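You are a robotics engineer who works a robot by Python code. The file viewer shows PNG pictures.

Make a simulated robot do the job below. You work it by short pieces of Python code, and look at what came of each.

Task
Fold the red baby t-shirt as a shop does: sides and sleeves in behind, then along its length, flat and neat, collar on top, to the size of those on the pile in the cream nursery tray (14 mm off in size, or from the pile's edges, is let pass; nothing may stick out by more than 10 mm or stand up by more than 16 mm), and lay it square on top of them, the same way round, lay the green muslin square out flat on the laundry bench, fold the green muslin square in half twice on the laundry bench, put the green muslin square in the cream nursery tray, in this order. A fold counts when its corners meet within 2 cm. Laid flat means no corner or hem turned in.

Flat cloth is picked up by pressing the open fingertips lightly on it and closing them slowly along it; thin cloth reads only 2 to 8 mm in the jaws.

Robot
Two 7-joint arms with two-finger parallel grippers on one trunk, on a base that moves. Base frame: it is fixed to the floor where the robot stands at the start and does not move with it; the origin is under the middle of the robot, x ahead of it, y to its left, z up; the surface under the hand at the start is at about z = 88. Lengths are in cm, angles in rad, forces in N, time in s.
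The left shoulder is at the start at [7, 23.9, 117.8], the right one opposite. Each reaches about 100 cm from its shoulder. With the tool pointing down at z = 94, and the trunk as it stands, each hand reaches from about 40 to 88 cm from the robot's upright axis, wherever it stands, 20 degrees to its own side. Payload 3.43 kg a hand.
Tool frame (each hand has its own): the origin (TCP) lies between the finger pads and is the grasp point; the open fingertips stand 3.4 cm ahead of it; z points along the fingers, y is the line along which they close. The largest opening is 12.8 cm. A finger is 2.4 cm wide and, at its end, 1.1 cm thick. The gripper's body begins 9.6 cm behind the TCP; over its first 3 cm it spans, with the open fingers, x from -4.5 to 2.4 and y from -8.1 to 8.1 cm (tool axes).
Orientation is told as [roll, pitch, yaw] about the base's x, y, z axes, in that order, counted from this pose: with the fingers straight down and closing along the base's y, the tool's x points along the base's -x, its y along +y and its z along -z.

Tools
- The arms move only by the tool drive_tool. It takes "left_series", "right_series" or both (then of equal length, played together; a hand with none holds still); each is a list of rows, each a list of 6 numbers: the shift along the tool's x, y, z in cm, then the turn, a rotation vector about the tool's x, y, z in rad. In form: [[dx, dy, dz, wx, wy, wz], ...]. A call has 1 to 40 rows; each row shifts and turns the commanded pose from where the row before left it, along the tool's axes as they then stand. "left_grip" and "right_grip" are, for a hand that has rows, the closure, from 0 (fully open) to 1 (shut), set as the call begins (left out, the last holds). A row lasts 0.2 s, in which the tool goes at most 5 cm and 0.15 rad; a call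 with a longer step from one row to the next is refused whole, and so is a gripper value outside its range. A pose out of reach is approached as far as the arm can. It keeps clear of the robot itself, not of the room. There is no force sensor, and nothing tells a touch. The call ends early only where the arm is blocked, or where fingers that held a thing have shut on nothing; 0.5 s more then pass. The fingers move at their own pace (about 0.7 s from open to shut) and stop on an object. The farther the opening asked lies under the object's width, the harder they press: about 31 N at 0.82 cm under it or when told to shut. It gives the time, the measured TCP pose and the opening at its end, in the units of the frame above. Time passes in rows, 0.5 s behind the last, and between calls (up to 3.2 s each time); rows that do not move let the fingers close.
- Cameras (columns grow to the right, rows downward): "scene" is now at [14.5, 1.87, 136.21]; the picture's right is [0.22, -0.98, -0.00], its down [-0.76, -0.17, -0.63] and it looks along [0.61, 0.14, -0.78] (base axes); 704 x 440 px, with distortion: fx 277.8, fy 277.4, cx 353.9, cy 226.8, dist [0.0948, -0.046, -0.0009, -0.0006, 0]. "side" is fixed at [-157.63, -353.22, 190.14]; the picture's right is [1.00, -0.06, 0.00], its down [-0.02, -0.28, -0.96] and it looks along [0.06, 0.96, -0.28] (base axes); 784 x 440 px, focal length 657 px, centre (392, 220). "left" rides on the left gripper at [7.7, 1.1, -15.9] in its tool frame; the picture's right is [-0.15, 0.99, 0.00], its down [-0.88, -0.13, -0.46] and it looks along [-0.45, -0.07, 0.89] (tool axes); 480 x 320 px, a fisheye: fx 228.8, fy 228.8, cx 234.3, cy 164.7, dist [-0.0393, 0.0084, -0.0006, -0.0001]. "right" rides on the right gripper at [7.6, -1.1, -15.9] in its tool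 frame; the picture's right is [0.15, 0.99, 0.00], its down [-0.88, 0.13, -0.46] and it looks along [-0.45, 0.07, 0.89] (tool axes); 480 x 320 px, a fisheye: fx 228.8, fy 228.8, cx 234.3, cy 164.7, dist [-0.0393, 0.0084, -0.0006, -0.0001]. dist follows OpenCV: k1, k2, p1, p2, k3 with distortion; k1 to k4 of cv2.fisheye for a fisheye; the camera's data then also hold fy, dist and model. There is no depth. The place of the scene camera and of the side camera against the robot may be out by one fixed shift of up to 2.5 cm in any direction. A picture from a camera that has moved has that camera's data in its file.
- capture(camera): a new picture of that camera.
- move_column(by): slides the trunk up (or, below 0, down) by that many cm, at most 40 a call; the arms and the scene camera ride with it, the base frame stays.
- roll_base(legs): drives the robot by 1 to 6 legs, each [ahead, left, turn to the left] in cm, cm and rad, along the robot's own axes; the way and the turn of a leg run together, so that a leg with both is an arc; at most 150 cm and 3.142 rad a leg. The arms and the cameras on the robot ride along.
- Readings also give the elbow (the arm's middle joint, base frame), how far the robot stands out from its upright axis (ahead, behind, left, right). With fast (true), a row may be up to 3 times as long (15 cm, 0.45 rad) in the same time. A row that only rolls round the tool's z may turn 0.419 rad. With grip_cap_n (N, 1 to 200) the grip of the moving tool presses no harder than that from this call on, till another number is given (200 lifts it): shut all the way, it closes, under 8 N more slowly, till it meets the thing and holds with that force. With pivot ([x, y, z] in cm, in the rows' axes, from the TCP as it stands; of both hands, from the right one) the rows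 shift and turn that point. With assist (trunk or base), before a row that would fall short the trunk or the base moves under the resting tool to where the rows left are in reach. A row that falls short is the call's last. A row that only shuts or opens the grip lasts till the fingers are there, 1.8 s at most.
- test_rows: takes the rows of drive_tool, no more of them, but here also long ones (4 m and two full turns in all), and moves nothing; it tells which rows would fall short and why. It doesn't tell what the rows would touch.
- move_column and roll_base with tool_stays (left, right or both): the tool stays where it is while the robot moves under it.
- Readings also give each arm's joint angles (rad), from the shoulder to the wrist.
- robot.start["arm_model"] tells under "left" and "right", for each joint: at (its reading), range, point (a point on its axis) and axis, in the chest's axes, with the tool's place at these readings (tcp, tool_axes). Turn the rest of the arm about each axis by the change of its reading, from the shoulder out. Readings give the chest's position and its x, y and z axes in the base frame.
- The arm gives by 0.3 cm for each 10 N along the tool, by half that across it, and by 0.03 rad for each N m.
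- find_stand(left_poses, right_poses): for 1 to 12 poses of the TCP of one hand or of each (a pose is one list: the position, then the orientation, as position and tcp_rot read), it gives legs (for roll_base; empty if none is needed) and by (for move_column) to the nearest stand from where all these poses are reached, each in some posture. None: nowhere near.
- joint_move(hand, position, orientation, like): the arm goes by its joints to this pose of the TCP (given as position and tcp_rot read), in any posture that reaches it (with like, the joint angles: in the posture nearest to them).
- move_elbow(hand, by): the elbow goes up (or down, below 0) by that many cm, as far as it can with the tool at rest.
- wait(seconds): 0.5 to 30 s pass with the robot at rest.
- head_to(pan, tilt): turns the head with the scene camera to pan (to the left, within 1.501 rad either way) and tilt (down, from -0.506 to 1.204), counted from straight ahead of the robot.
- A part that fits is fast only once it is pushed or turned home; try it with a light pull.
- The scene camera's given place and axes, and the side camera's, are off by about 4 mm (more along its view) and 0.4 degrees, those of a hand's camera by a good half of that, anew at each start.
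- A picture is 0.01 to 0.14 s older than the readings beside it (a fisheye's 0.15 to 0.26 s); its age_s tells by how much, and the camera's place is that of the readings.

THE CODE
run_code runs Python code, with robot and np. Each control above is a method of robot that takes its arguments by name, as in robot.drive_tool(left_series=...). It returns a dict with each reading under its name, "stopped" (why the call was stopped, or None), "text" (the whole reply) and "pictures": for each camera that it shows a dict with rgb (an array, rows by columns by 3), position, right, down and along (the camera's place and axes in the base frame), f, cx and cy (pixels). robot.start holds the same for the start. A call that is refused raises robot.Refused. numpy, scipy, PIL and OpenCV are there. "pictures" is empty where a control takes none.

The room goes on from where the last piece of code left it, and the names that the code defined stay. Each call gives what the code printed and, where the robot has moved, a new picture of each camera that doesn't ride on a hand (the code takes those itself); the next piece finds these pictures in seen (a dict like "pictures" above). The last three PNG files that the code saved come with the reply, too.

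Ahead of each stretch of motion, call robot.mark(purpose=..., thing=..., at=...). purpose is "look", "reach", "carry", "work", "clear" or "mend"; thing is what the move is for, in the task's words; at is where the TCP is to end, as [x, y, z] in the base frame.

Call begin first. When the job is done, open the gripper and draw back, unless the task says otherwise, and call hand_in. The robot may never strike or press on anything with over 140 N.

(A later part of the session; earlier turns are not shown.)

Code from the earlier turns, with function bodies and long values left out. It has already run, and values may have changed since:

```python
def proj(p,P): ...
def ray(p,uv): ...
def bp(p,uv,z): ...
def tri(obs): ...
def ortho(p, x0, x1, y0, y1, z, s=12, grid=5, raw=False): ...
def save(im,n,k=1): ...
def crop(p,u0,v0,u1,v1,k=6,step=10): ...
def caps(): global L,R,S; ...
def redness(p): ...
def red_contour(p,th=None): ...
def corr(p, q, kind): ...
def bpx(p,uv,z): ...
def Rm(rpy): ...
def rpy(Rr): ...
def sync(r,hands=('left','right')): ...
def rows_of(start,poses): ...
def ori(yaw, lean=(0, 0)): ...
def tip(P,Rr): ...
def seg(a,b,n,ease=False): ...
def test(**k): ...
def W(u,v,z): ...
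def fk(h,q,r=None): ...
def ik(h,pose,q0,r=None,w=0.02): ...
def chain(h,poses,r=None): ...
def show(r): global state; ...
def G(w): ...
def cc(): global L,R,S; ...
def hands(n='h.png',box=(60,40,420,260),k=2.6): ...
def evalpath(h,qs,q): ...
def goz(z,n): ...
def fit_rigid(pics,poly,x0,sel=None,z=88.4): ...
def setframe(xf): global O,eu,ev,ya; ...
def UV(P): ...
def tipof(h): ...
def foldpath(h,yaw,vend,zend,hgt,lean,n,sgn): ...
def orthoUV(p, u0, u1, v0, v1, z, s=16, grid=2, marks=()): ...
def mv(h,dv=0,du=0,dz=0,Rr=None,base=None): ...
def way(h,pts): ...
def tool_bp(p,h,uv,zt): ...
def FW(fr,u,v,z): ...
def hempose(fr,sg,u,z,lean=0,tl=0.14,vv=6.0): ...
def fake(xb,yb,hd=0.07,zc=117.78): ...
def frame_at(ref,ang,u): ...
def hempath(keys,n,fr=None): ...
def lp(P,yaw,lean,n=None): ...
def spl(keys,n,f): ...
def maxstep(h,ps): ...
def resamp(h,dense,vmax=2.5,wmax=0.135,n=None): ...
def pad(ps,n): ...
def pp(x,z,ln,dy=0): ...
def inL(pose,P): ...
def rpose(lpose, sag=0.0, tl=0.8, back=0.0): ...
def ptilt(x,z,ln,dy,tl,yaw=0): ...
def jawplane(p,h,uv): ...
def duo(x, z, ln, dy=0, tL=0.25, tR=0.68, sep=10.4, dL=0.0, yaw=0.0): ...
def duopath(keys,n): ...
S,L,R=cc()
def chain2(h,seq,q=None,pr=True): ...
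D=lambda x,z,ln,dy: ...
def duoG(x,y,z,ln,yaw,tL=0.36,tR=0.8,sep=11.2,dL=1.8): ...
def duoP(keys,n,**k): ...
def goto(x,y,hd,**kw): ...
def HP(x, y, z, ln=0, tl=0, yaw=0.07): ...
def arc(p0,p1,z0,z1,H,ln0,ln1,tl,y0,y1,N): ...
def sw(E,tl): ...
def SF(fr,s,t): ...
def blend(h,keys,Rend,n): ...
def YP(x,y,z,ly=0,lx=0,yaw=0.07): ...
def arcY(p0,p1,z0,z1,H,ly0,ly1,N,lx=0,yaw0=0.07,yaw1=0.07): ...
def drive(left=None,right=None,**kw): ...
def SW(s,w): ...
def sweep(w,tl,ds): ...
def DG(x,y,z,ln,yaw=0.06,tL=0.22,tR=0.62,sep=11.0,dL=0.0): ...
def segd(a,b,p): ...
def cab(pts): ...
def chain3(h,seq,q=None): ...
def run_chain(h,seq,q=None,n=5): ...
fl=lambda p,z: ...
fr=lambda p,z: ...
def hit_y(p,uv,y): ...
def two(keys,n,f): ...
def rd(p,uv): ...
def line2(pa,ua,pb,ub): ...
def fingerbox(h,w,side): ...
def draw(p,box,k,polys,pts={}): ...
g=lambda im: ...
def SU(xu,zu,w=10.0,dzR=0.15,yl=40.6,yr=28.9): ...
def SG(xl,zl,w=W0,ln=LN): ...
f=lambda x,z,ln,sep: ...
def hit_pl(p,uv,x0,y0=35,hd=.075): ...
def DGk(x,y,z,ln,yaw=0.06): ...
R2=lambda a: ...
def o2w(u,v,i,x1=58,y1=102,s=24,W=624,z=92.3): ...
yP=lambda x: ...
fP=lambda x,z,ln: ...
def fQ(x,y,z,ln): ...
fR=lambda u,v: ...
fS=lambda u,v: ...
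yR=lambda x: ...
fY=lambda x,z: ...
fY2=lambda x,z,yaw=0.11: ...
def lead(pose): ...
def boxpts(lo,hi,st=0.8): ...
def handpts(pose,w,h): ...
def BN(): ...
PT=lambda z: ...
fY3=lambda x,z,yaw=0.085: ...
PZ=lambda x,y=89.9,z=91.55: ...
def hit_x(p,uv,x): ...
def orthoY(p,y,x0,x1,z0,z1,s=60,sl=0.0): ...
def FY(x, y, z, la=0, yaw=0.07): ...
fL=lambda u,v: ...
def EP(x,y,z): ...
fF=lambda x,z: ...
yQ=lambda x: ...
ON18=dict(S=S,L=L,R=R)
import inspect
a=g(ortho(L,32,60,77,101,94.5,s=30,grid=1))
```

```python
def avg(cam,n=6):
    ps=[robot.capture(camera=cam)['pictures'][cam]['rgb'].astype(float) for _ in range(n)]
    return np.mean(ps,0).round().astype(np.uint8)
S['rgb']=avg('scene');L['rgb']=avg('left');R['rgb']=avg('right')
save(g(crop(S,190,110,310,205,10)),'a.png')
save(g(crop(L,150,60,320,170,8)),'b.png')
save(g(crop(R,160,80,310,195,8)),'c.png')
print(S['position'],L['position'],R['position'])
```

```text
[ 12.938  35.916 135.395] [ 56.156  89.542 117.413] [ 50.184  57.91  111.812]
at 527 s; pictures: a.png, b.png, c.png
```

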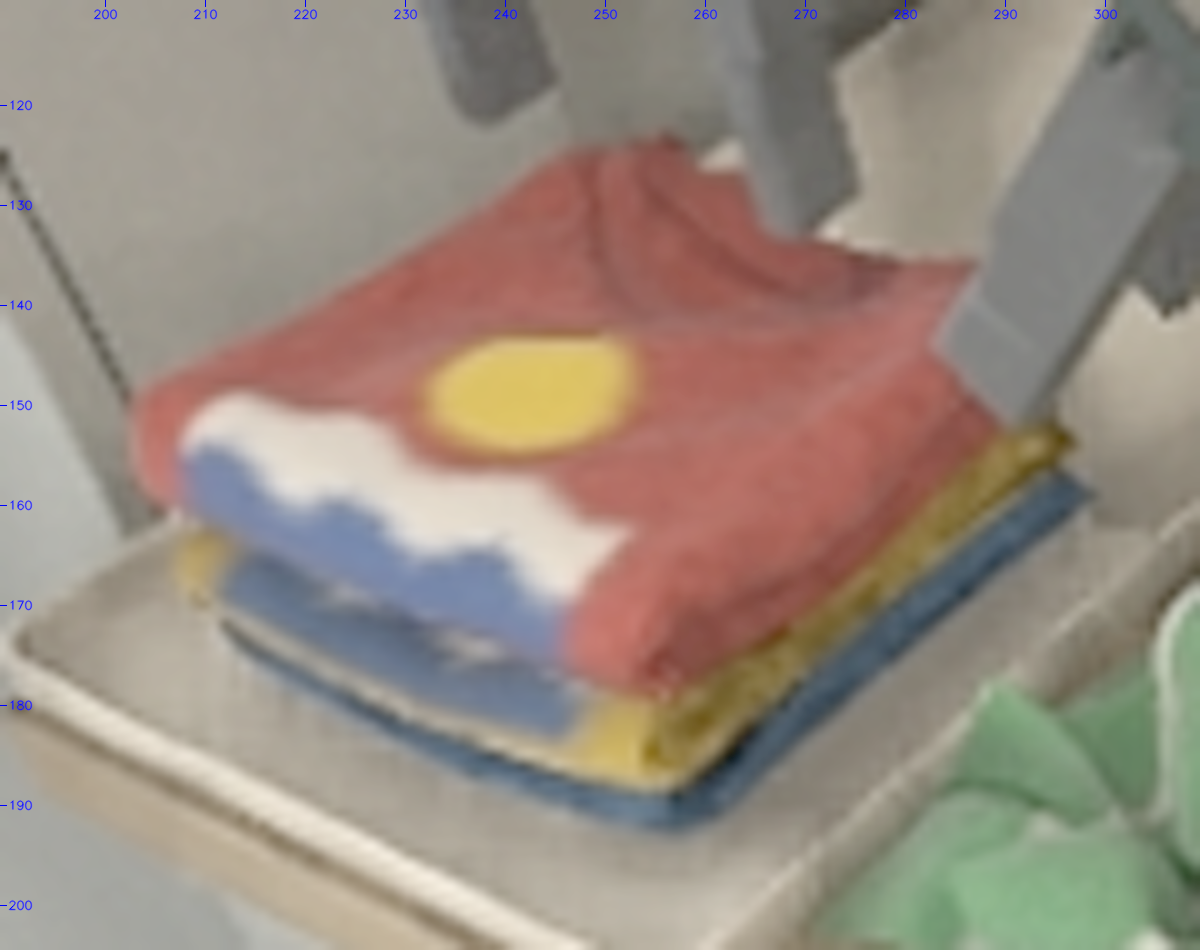

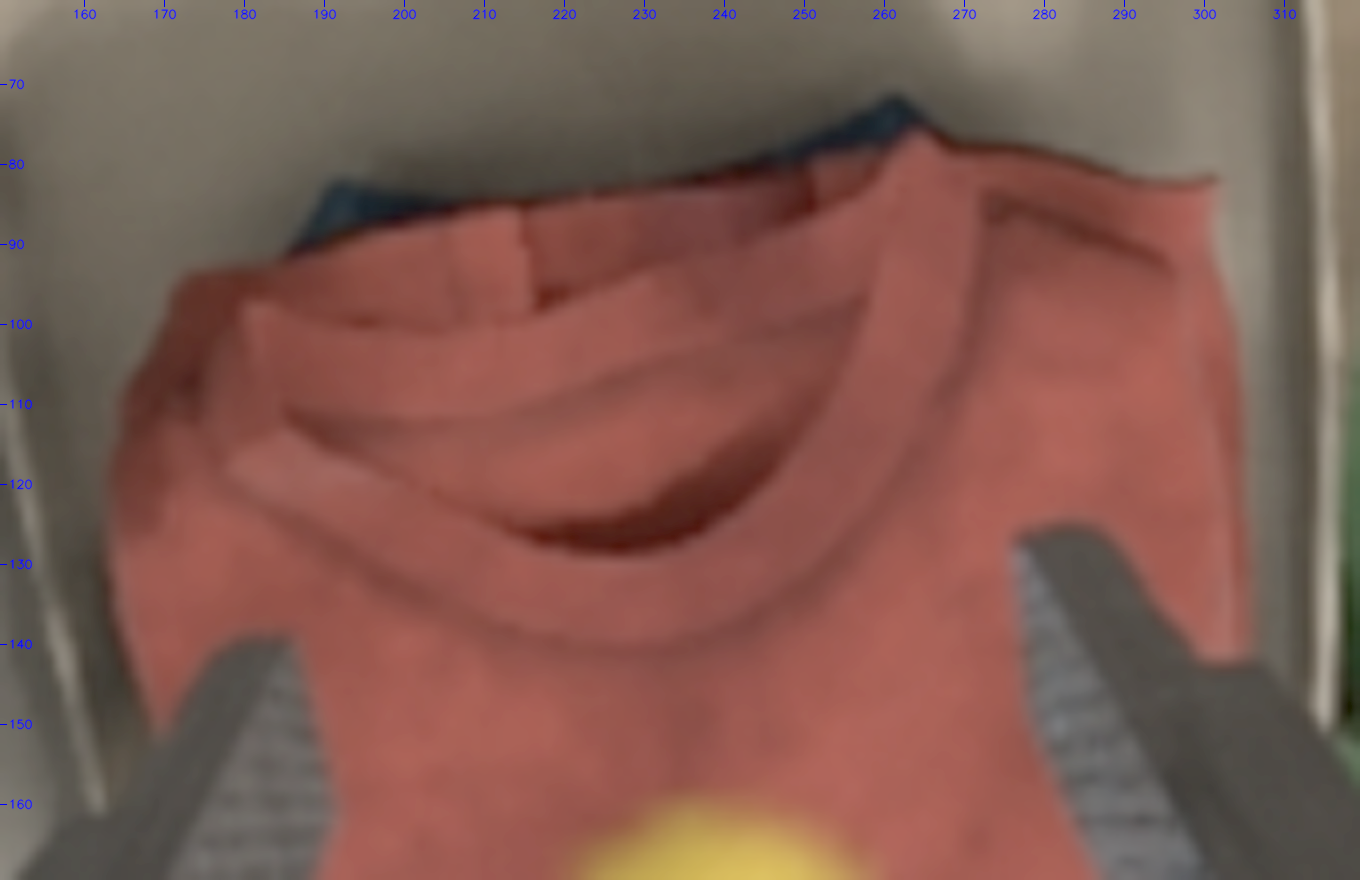

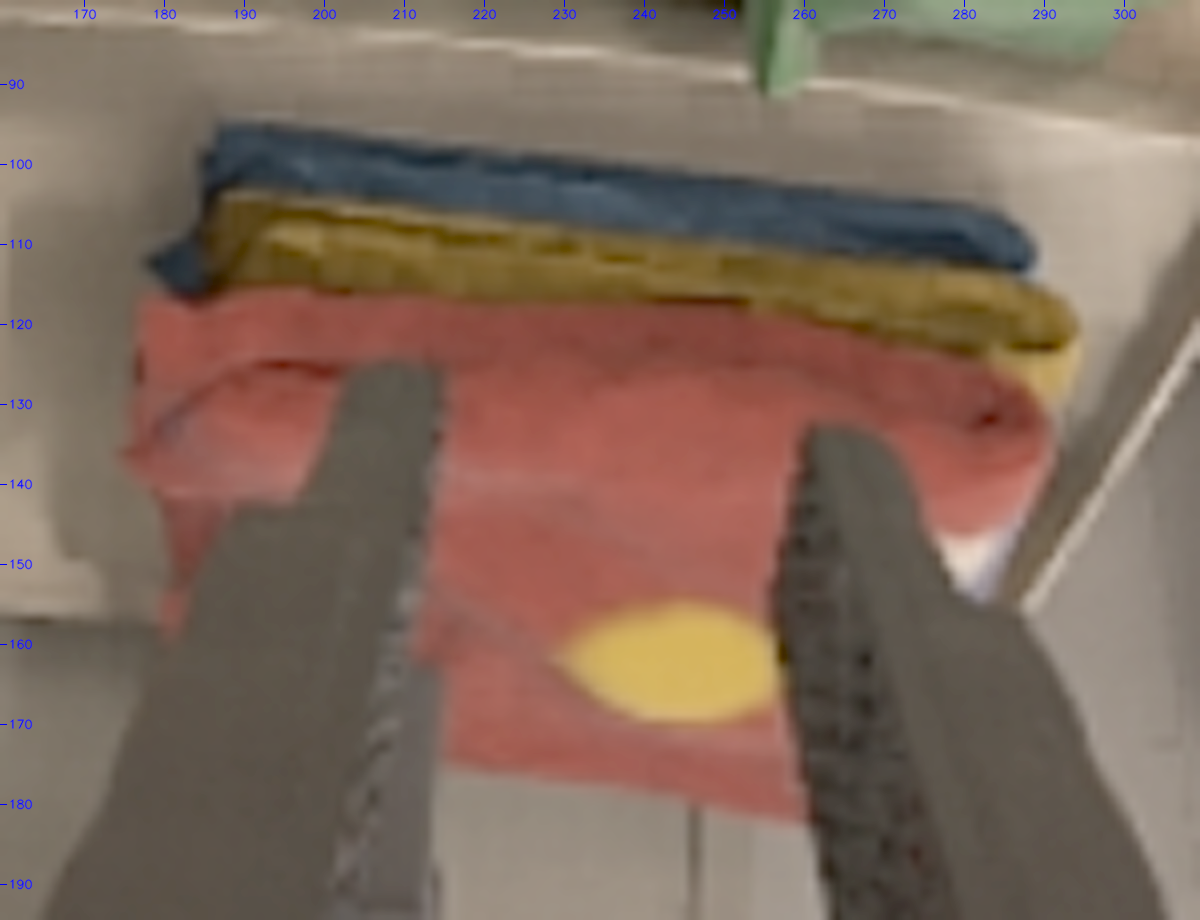

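```python
print('outer crest',tri([(S,(248.3,125.2)),(L,(177.5,118))]))
print('inner crest',tri([(S,(253.5,125.0)),(L,(185.5,112.5))]))
print('L tip',tri([(S,(257,123)),(L,(181,97.5))]))
print('sun',tri([(S,(242.5,149)),(L,(239.8,179.0)),(R,(245,162.5))]))
print('R tip',tri([(L,(264,75.5)),(R,(174.5,137))]))
print('hem R',tri([(L,(301.5,82)),(R,(176.5,116.5))]))
for uv in [(246,125),(240,130),(230,136),(220,141),(210,145.5),(204,148.5)]:
    print(uv,hit_y(S,uv,96.3).round(2))
for uv in [(164,120),(165,110),(172,95),(168,148)]:
    print(uv,bp(L,uv,94).round(2),bp(L,uv,95.5).round(2))
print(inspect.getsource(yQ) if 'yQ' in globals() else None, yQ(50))
```

```text
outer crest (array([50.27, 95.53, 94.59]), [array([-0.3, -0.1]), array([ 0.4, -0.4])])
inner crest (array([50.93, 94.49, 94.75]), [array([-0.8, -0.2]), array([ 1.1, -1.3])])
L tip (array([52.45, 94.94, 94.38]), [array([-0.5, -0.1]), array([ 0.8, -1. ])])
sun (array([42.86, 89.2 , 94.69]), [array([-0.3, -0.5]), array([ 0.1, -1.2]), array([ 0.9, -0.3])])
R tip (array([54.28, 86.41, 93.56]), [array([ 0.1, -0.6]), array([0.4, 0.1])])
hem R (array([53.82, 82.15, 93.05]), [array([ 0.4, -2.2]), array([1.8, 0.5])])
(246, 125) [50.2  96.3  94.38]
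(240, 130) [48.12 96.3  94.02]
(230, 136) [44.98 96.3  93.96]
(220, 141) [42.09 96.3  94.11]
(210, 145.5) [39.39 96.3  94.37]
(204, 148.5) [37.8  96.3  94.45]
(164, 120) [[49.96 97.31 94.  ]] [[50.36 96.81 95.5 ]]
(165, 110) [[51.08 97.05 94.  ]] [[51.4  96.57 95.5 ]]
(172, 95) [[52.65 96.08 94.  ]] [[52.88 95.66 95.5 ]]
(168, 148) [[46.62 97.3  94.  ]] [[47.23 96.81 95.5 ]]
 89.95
at 527 s; pictures: none, as the robot has not moved
```

```python
a=orthoY(R,81.0,33,57,87,98,55,0.11)
b=orthoY(S,81.0,33,57,87,98,55,0.11)
save(np.vstack([a,b]),'a.png')
save(g(crop(R,260,95,310,165,16,5)),'b.png')
for nm,uv in [('yel',(294.5,121)),('yel2',(293.5,126)),('red',(290.5,134)),('red2',(288,143)),('red3',(284,154)),('blue',(288.7,111.5))]:
    print(nm,[hit_y(R,uv,y).round(2) for y in (80.7,82,84)])
```

```text
yel [array([37.87, 80.7 , 91.7 ]), array([37.17, 82.  , 90.56]), array([36.09, 84.  , 88.79])]
yel2 [array([38.14, 80.7 , 92.66]), array([37.45, 82.  , 91.56]), array([36.4 , 84.  , 89.88])]
red [array([38.76, 80.7 , 94.15]), array([38.1 , 82.  , 93.14]), array([37.1 , 84.  , 91.59])]
red2 [array([39.26, 80.7 , 95.69]), array([38.64, 82.  , 94.77]), array([37.68, 84.  , 93.35])]
red3 [array([39.96, 80.7 , 97.45]), array([39.38, 82.  , 96.63]), array([38.48, 84.  , 95.37])]
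blue [array([38.61, 80.7 , 90.11]), array([37.95, 82.  , 88.87]), array([36.93, 84.  , 86.97])]
at 527 s; pictures: a.png, b.png
```

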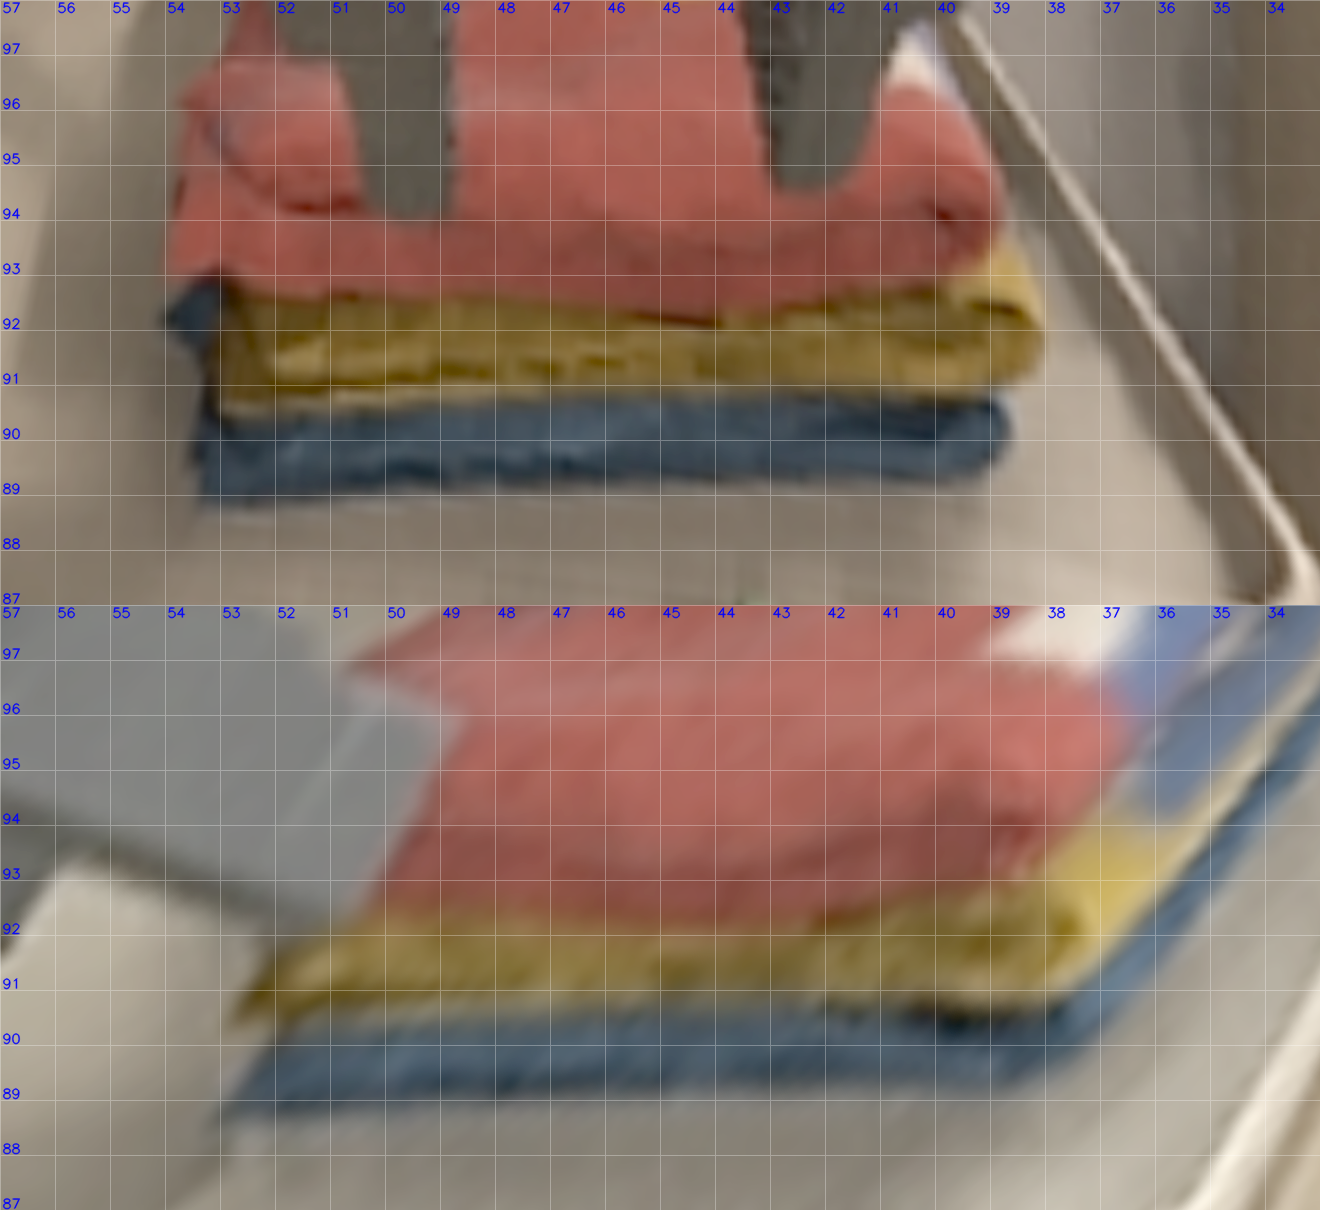

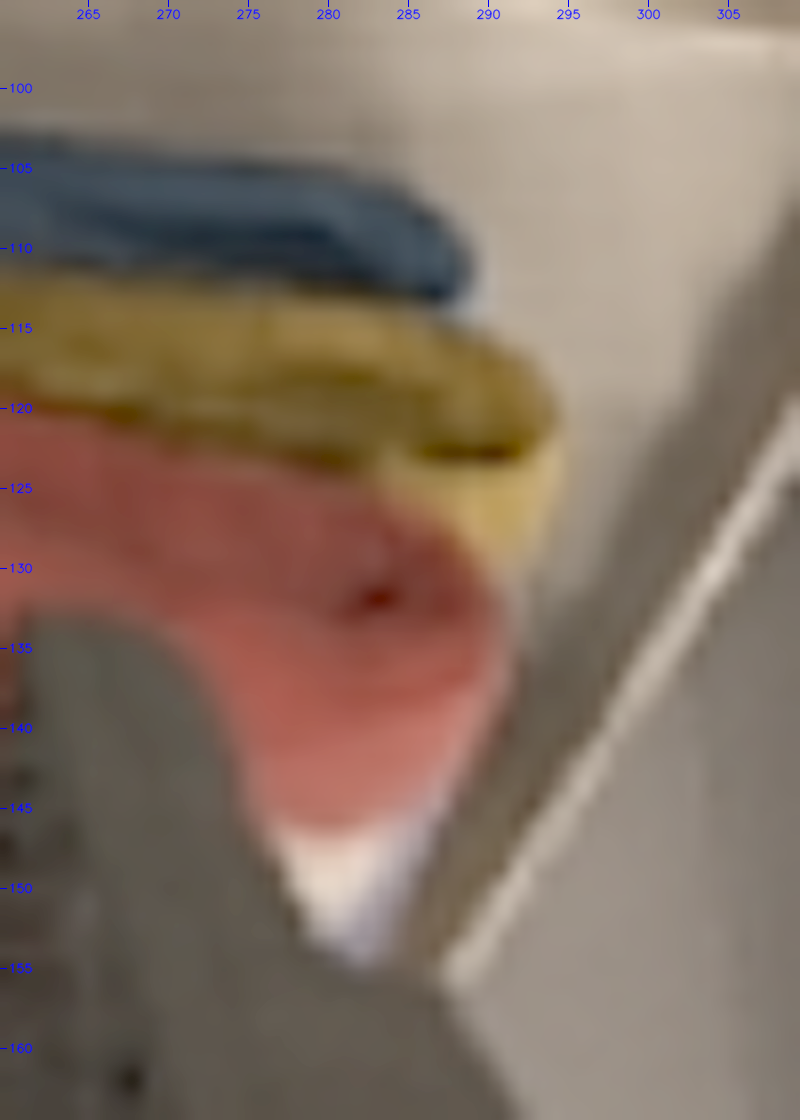

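```python
Wq=11.5
Rq=ori(0.11+np.pi,(-0.05*np.sin(0.11),0.05*np.cos(0.11)))
yv=Rq[:,1]*np.sign(Rq[1,1])
def FP(x,y,z): return tip(np.array([x,y,z])-(Wq/2+0.55)*yv,Rq)   # centre of the +y fingertip
print(yv, np.array([51.9,95.3,94.3])-(Wq+1.1)*yv)
pa=way('left',[(FP(51.3,95.3,96.8),4),(FP(51.9,95.3,95.2),3),(FP(52.0,95.3,94.4),3)])
t=test(left=pa)
robot.mark(purpose='work',thing='red baby t-shirt',at=FP(52.0,95.3,94.4)[0].round(1).tolist())
drive(left=pa,lw=Wq,grip_cap_n=200)
cc();save(g(crop(L,110,60,350,210,5)),'b.png');save(g(crop(S,190,100,310,205,8)),'a.png')
```

```text
[-0.11   0.993 -0.05 ] [53.281 82.792 94.93 ]
every row is in reach
t 529.7 stop=None
 left tip [52.63 89.02 94.76] err [-0.06 -0.01  0.05] rerr 0.006 w 11.47 q [ 1.9   0.73 -2.06  1.29 -1.21  1.37  0.18] elb [18.6, 89.5, 127.4]
 right tip [ 47.    75.08 100.48] err [-0.02  0.09 -0.01] rerr 0.005 w 3.79 q [ 1.6   0.04 -1.48  1.53  1.47 -1.06  0.29] elb [56.2, 26.4, 119.6]
at 530 s; pictures: scene, side, b.png, a.png
```

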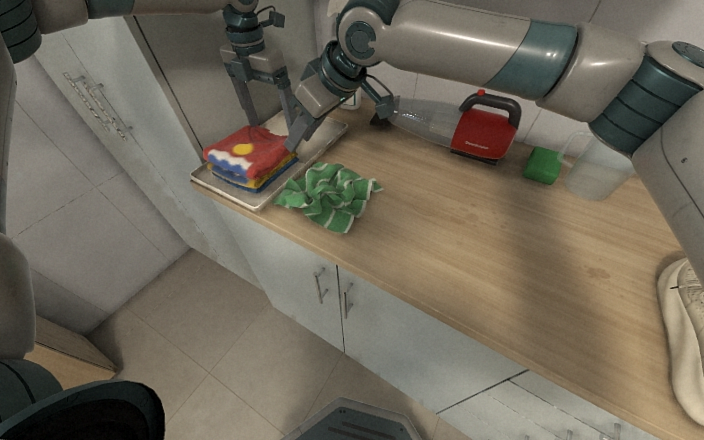

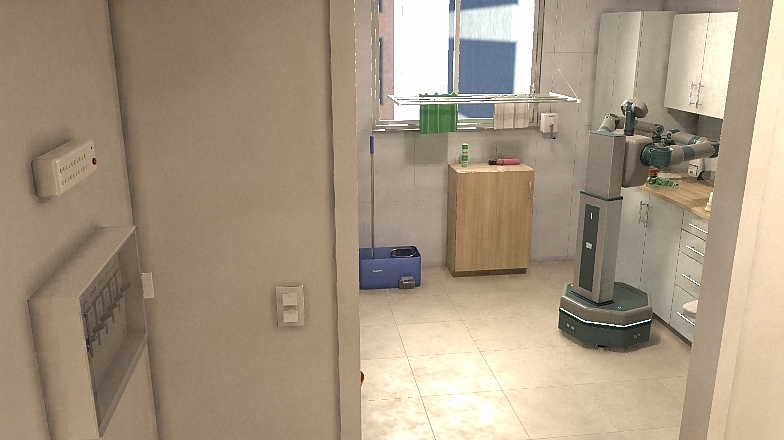

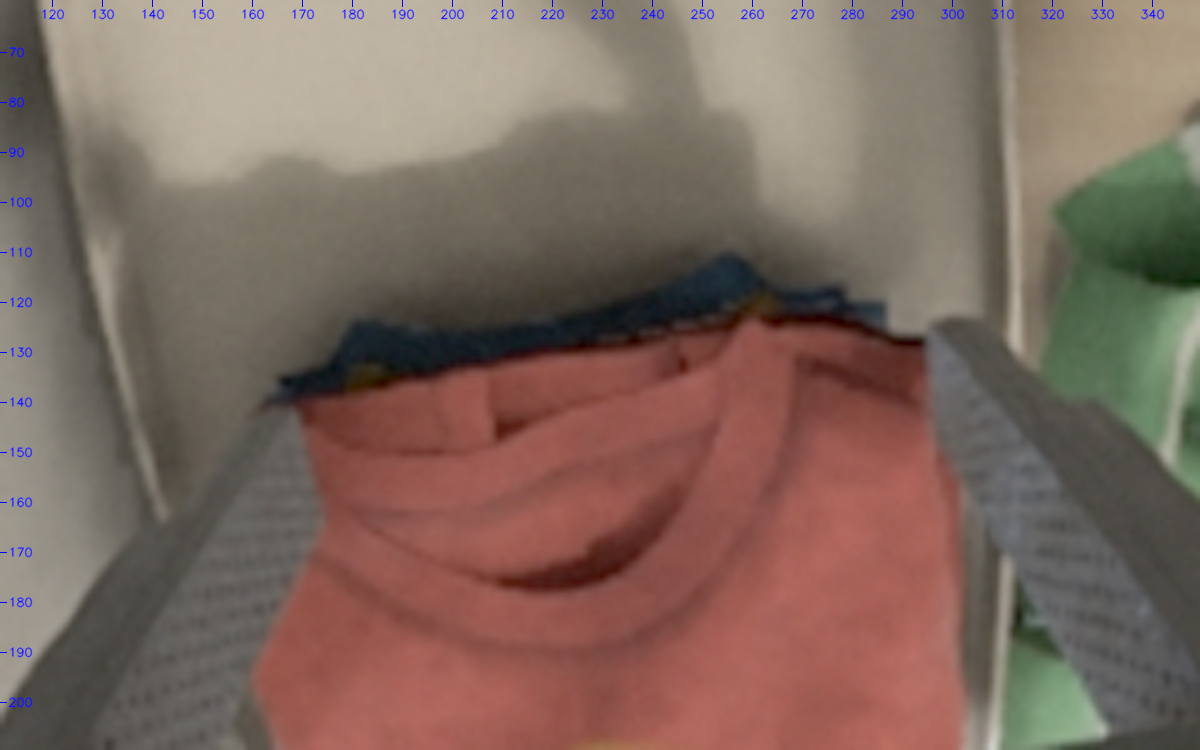

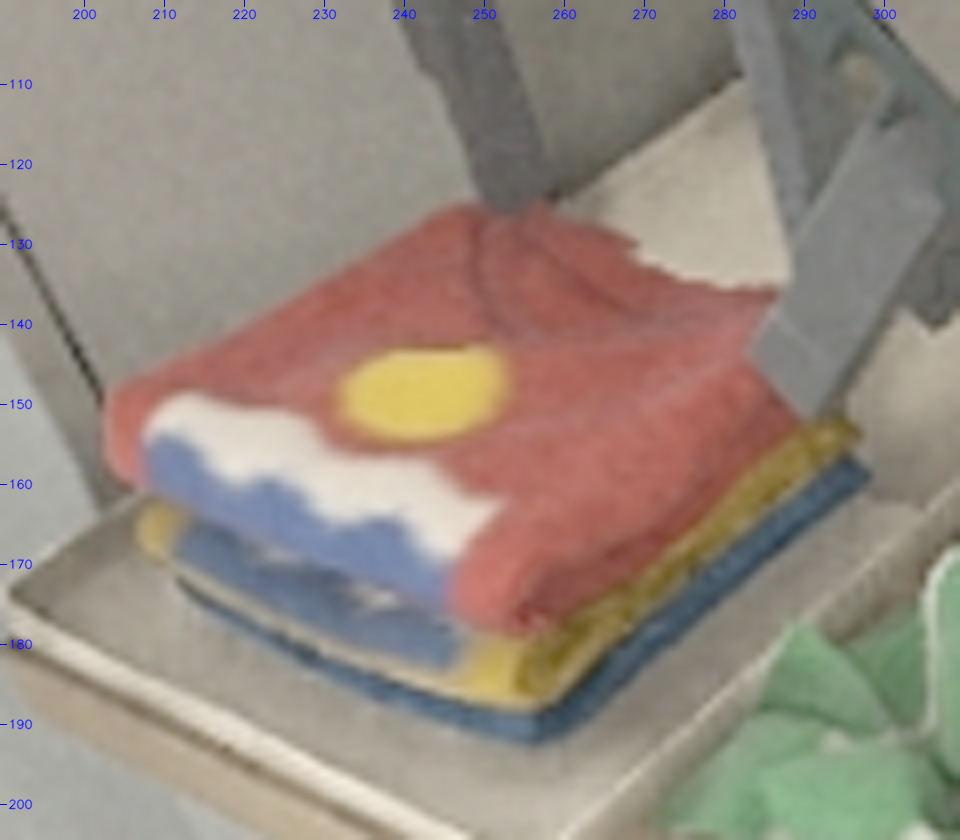

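```python
robot.mark(purpose='work',thing='red baby t-shirt',at=FP(52.9,95.35,96.2)[0].round(1).tolist())
pa=way('left',[(FP(52.15,95.3,94.05),2),(FP(52.95,95.35,93.95),4),(FP(53.0,95.35,94.8),2),(FP(52.6,95.35,97.0),3)])
drive(left=pa)
cc();save(g(crop(L,110,60,350,210,5)),'b.png');save(g(crop(S,190,100,310,205,8)),'a.png');save(g(ortho(L,34,58,78,101,93.8,s=34,grid=1)),'o.png')
```

```text
t 532.3 stop=None
 left tip [53.22 89.08 97.28] err [-0.08 -0.01 -0.03] rerr 0.006 w 11.47 q [ 1.92  0.71 -2.05  1.25 -1.2   1.42  0.17] elb [18.9, 89.0, 128.3]
 right tip [ 46.98  75.07 100.49] err [-0.04  0.08 -0.  ] rerr 0.005 w 3.79 q [ 1.6   0.04 -1.48  1.53  1.47 -1.06  0.29] elb [56.2, 26.4, 119.6]
at 532 s; pictures: scene, side, b.png, a.png, o.png
```

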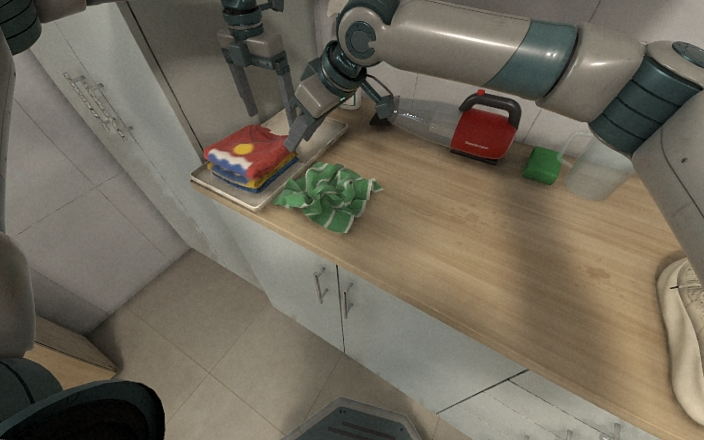

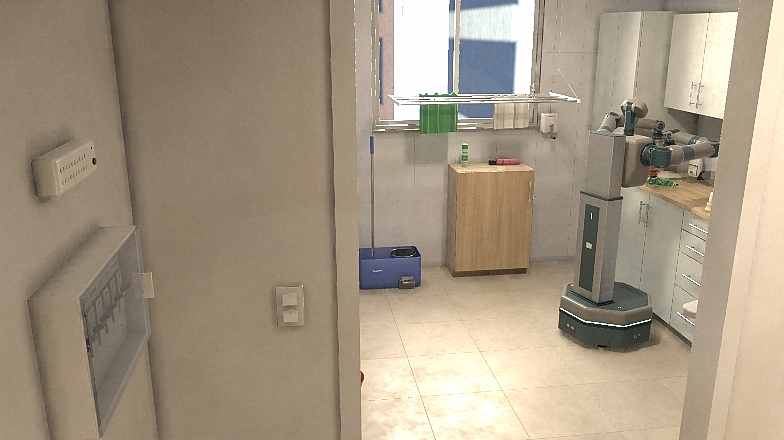

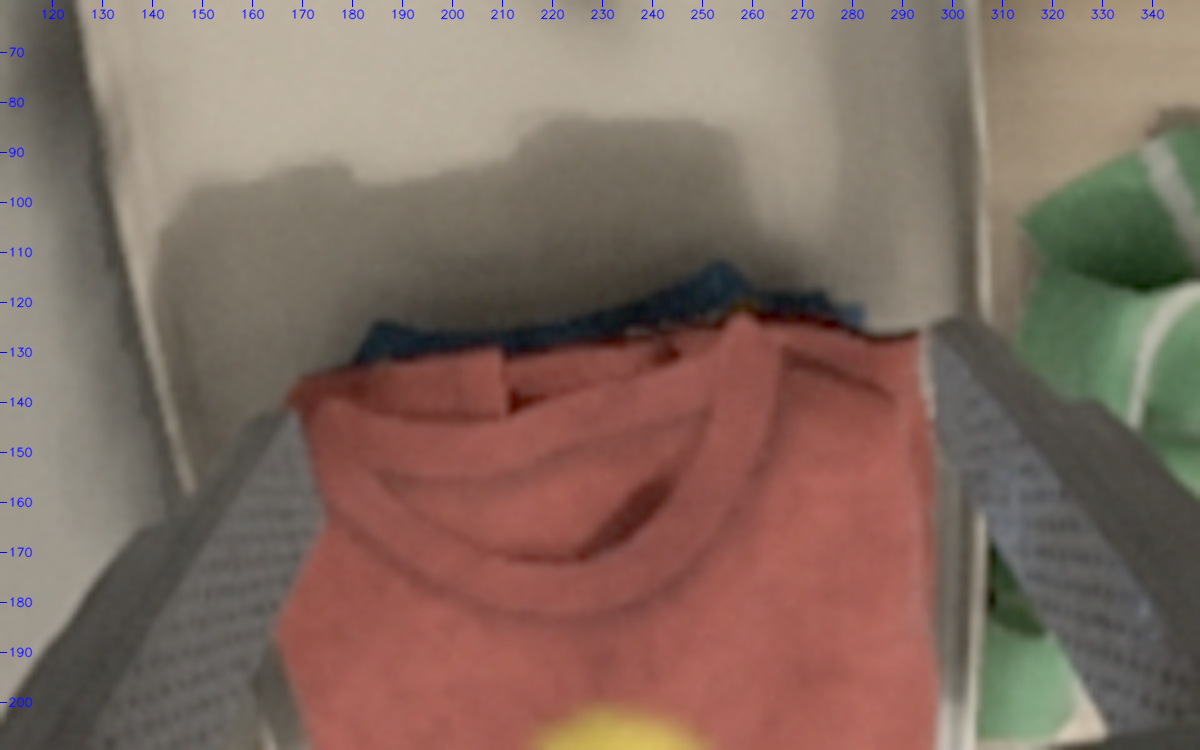

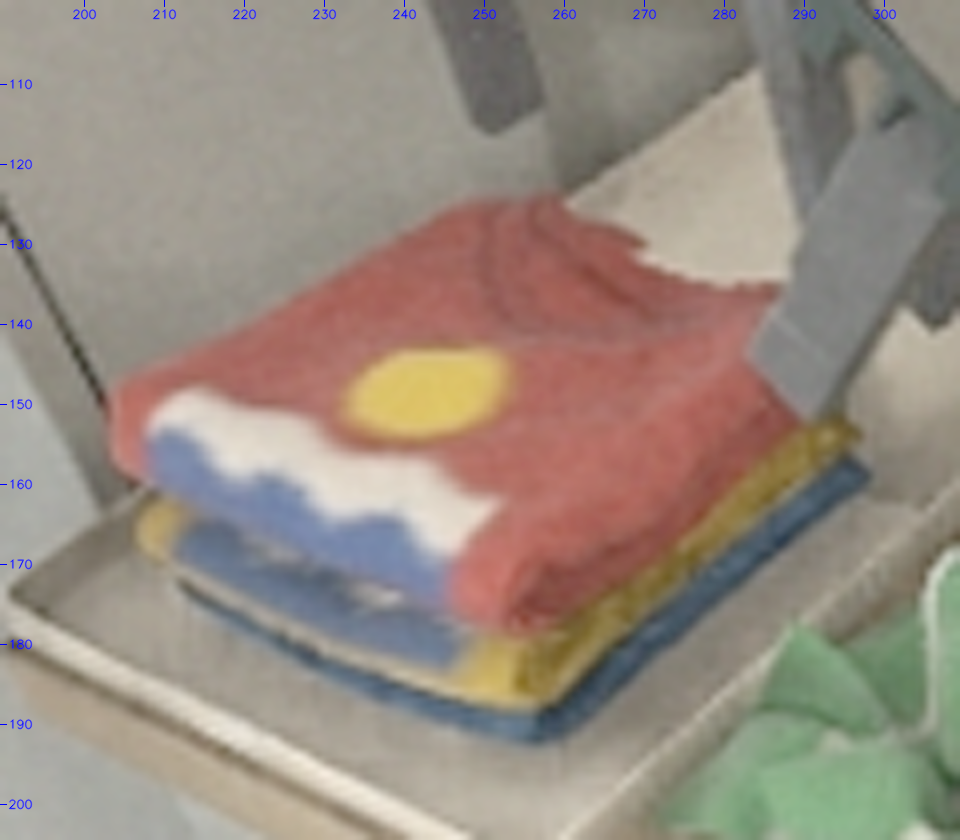

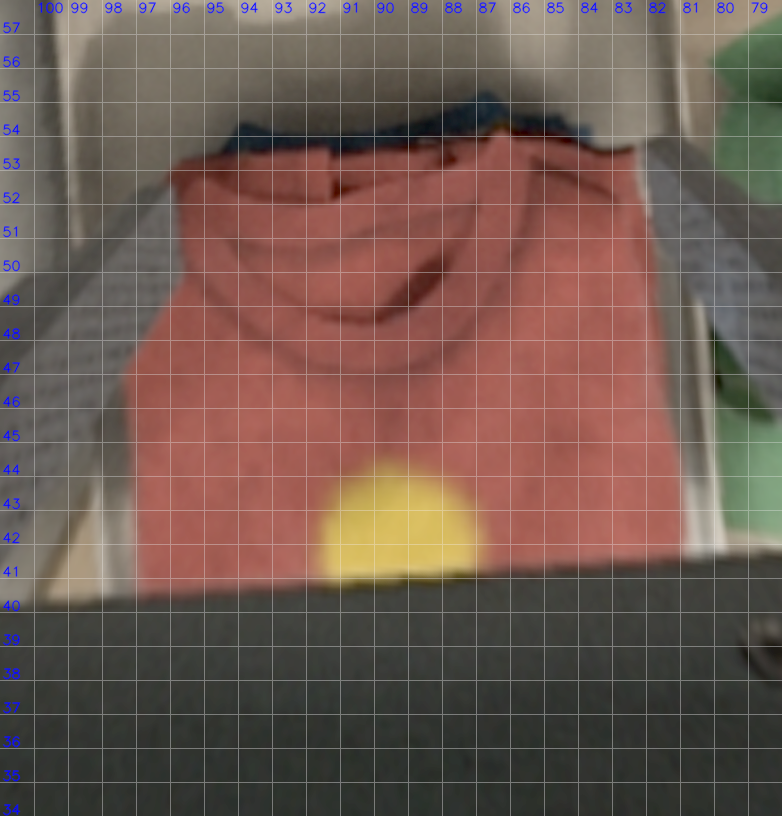

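```python
S['rgb']=avg('scene');L['rgb']=avg('left');R['rgb']=avg('right')
ON20=dict(S=S,L=L,R=R)
save(g(crop(S,265,150,395,245,10)),'a.png')
save(g(crop(R,135,0,345,100,7)),'b.png')
save(g(crop(L,300,70,430,230,7)),'c.png')
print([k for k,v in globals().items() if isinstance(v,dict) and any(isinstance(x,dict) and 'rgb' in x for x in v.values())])
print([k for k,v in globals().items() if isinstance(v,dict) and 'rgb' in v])
```

```text
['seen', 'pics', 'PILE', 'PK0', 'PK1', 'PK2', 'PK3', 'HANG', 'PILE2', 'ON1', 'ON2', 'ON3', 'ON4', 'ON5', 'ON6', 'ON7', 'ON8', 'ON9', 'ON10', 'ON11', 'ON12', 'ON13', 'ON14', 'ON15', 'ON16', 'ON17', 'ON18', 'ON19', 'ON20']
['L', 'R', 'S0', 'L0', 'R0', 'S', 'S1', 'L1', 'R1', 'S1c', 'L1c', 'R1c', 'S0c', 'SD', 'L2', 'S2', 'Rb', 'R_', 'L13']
at 532 s; pictures: a.png, b.png, c.png
```

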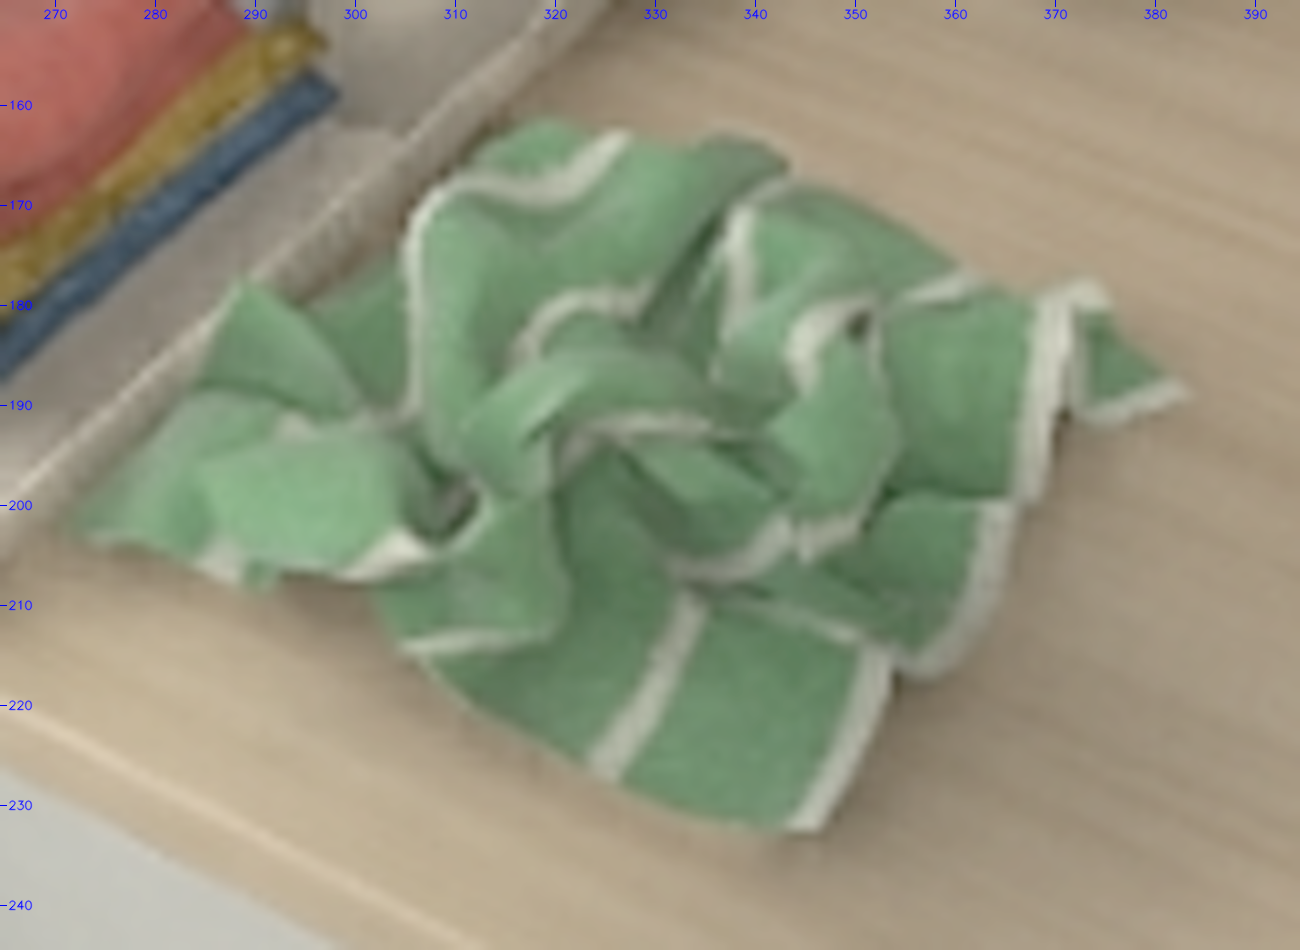

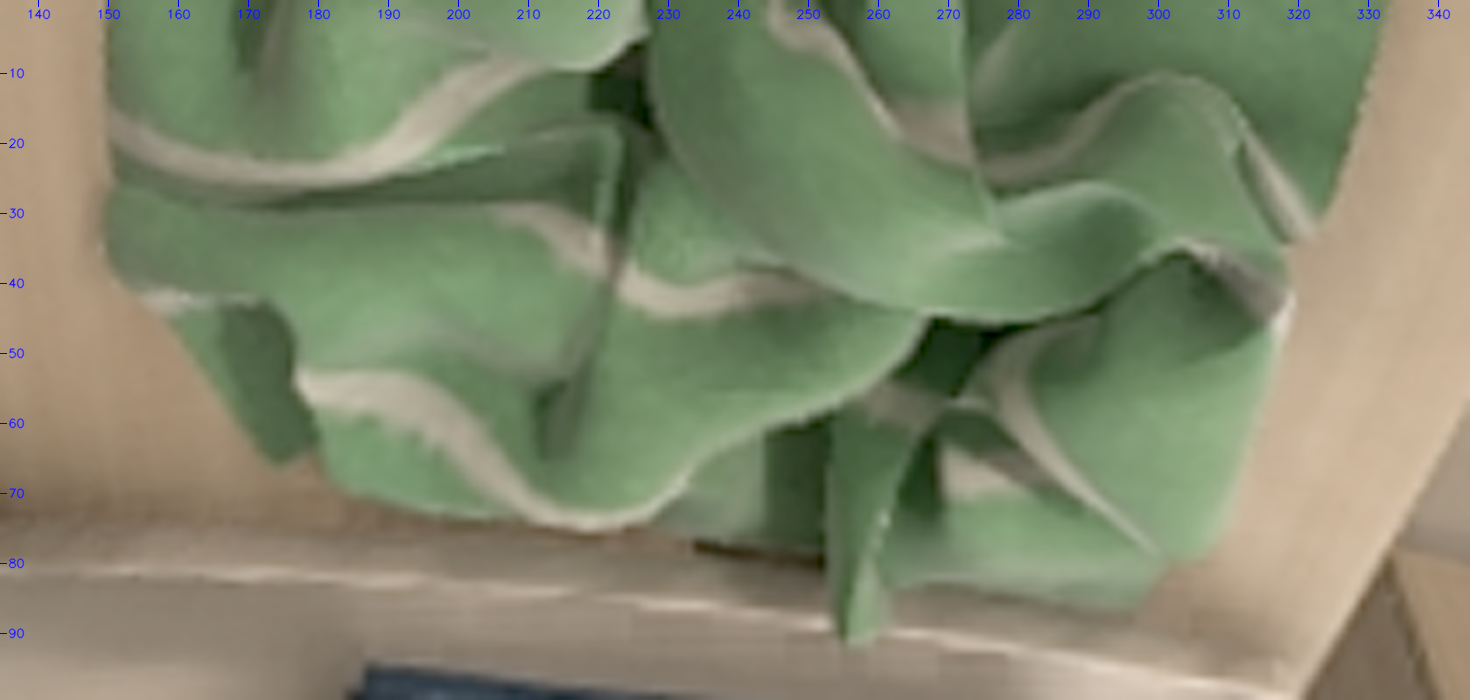

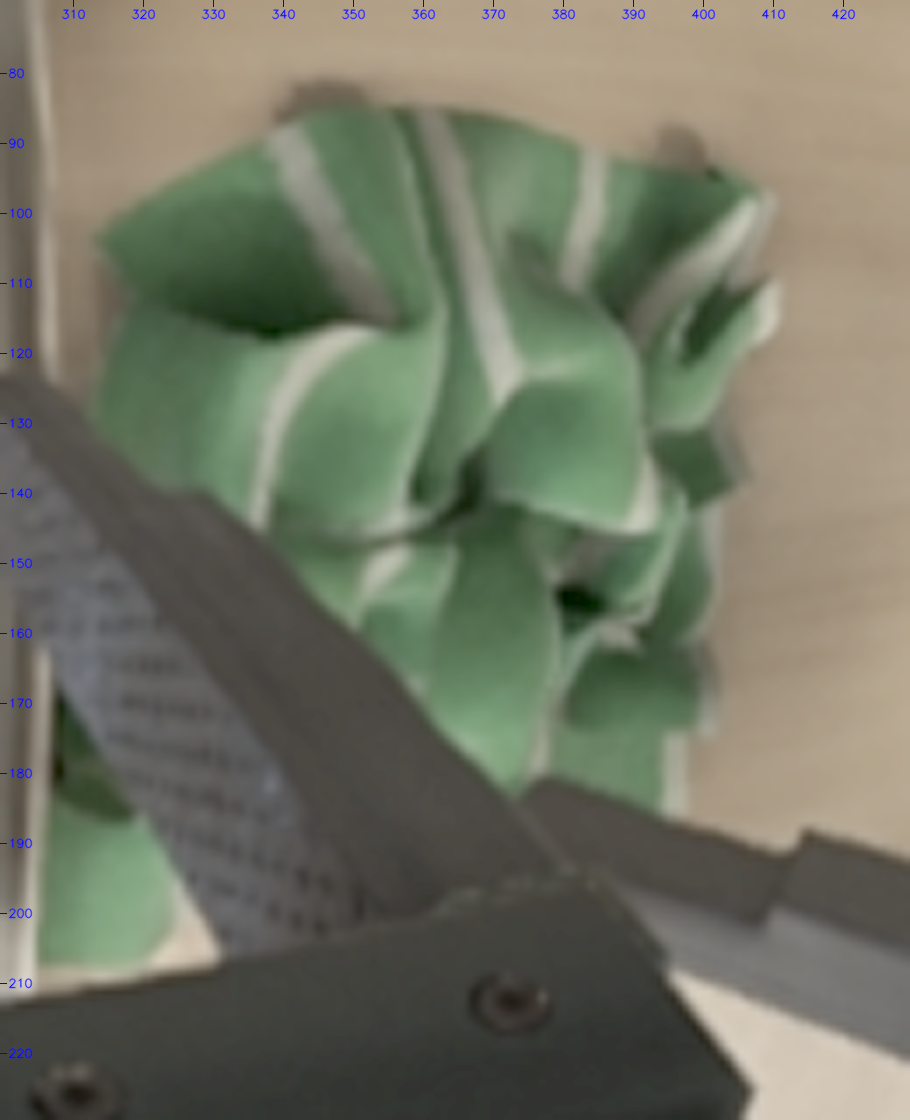

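```python
allp={}
for k,v in list(globals().items()):
    if isinstance(v,dict):
        if 'rgb' in v: allp[k]=v
        else:
            for kk,vv in v.items():
                if isinstance(vv,dict) and 'rgb' in vv: allp[k+'.'+str(kk)]=vv
C=np.array([48,68,89.])
for k,p in allp.items():
    if p['rgb'].shape[1]==784: continue
    try:
        uv=proj(p,C)
    except Exception as e: continue
    d=C-p['position']
    print(k,np.round(p['position'],1),np.round(uv),round(np.linalg.norm(d),1))
for uv in [(345.5,232.5),(324.5,227.3),(305,214.5),(300,207),(286,206),(271.5,202),(383,189),(374,178)]:
    print(uv,bp(S,uv,88.2).round(2))
```

```text
Traceback (most recent call last):
  File "code205", line 6, in <module>
    for kk,vv in v.items():
                 ~~~~~~~^^
RuntimeError: dictionary changed size during iteration
at 532 s; pictures: none, as the robot has not moved
```

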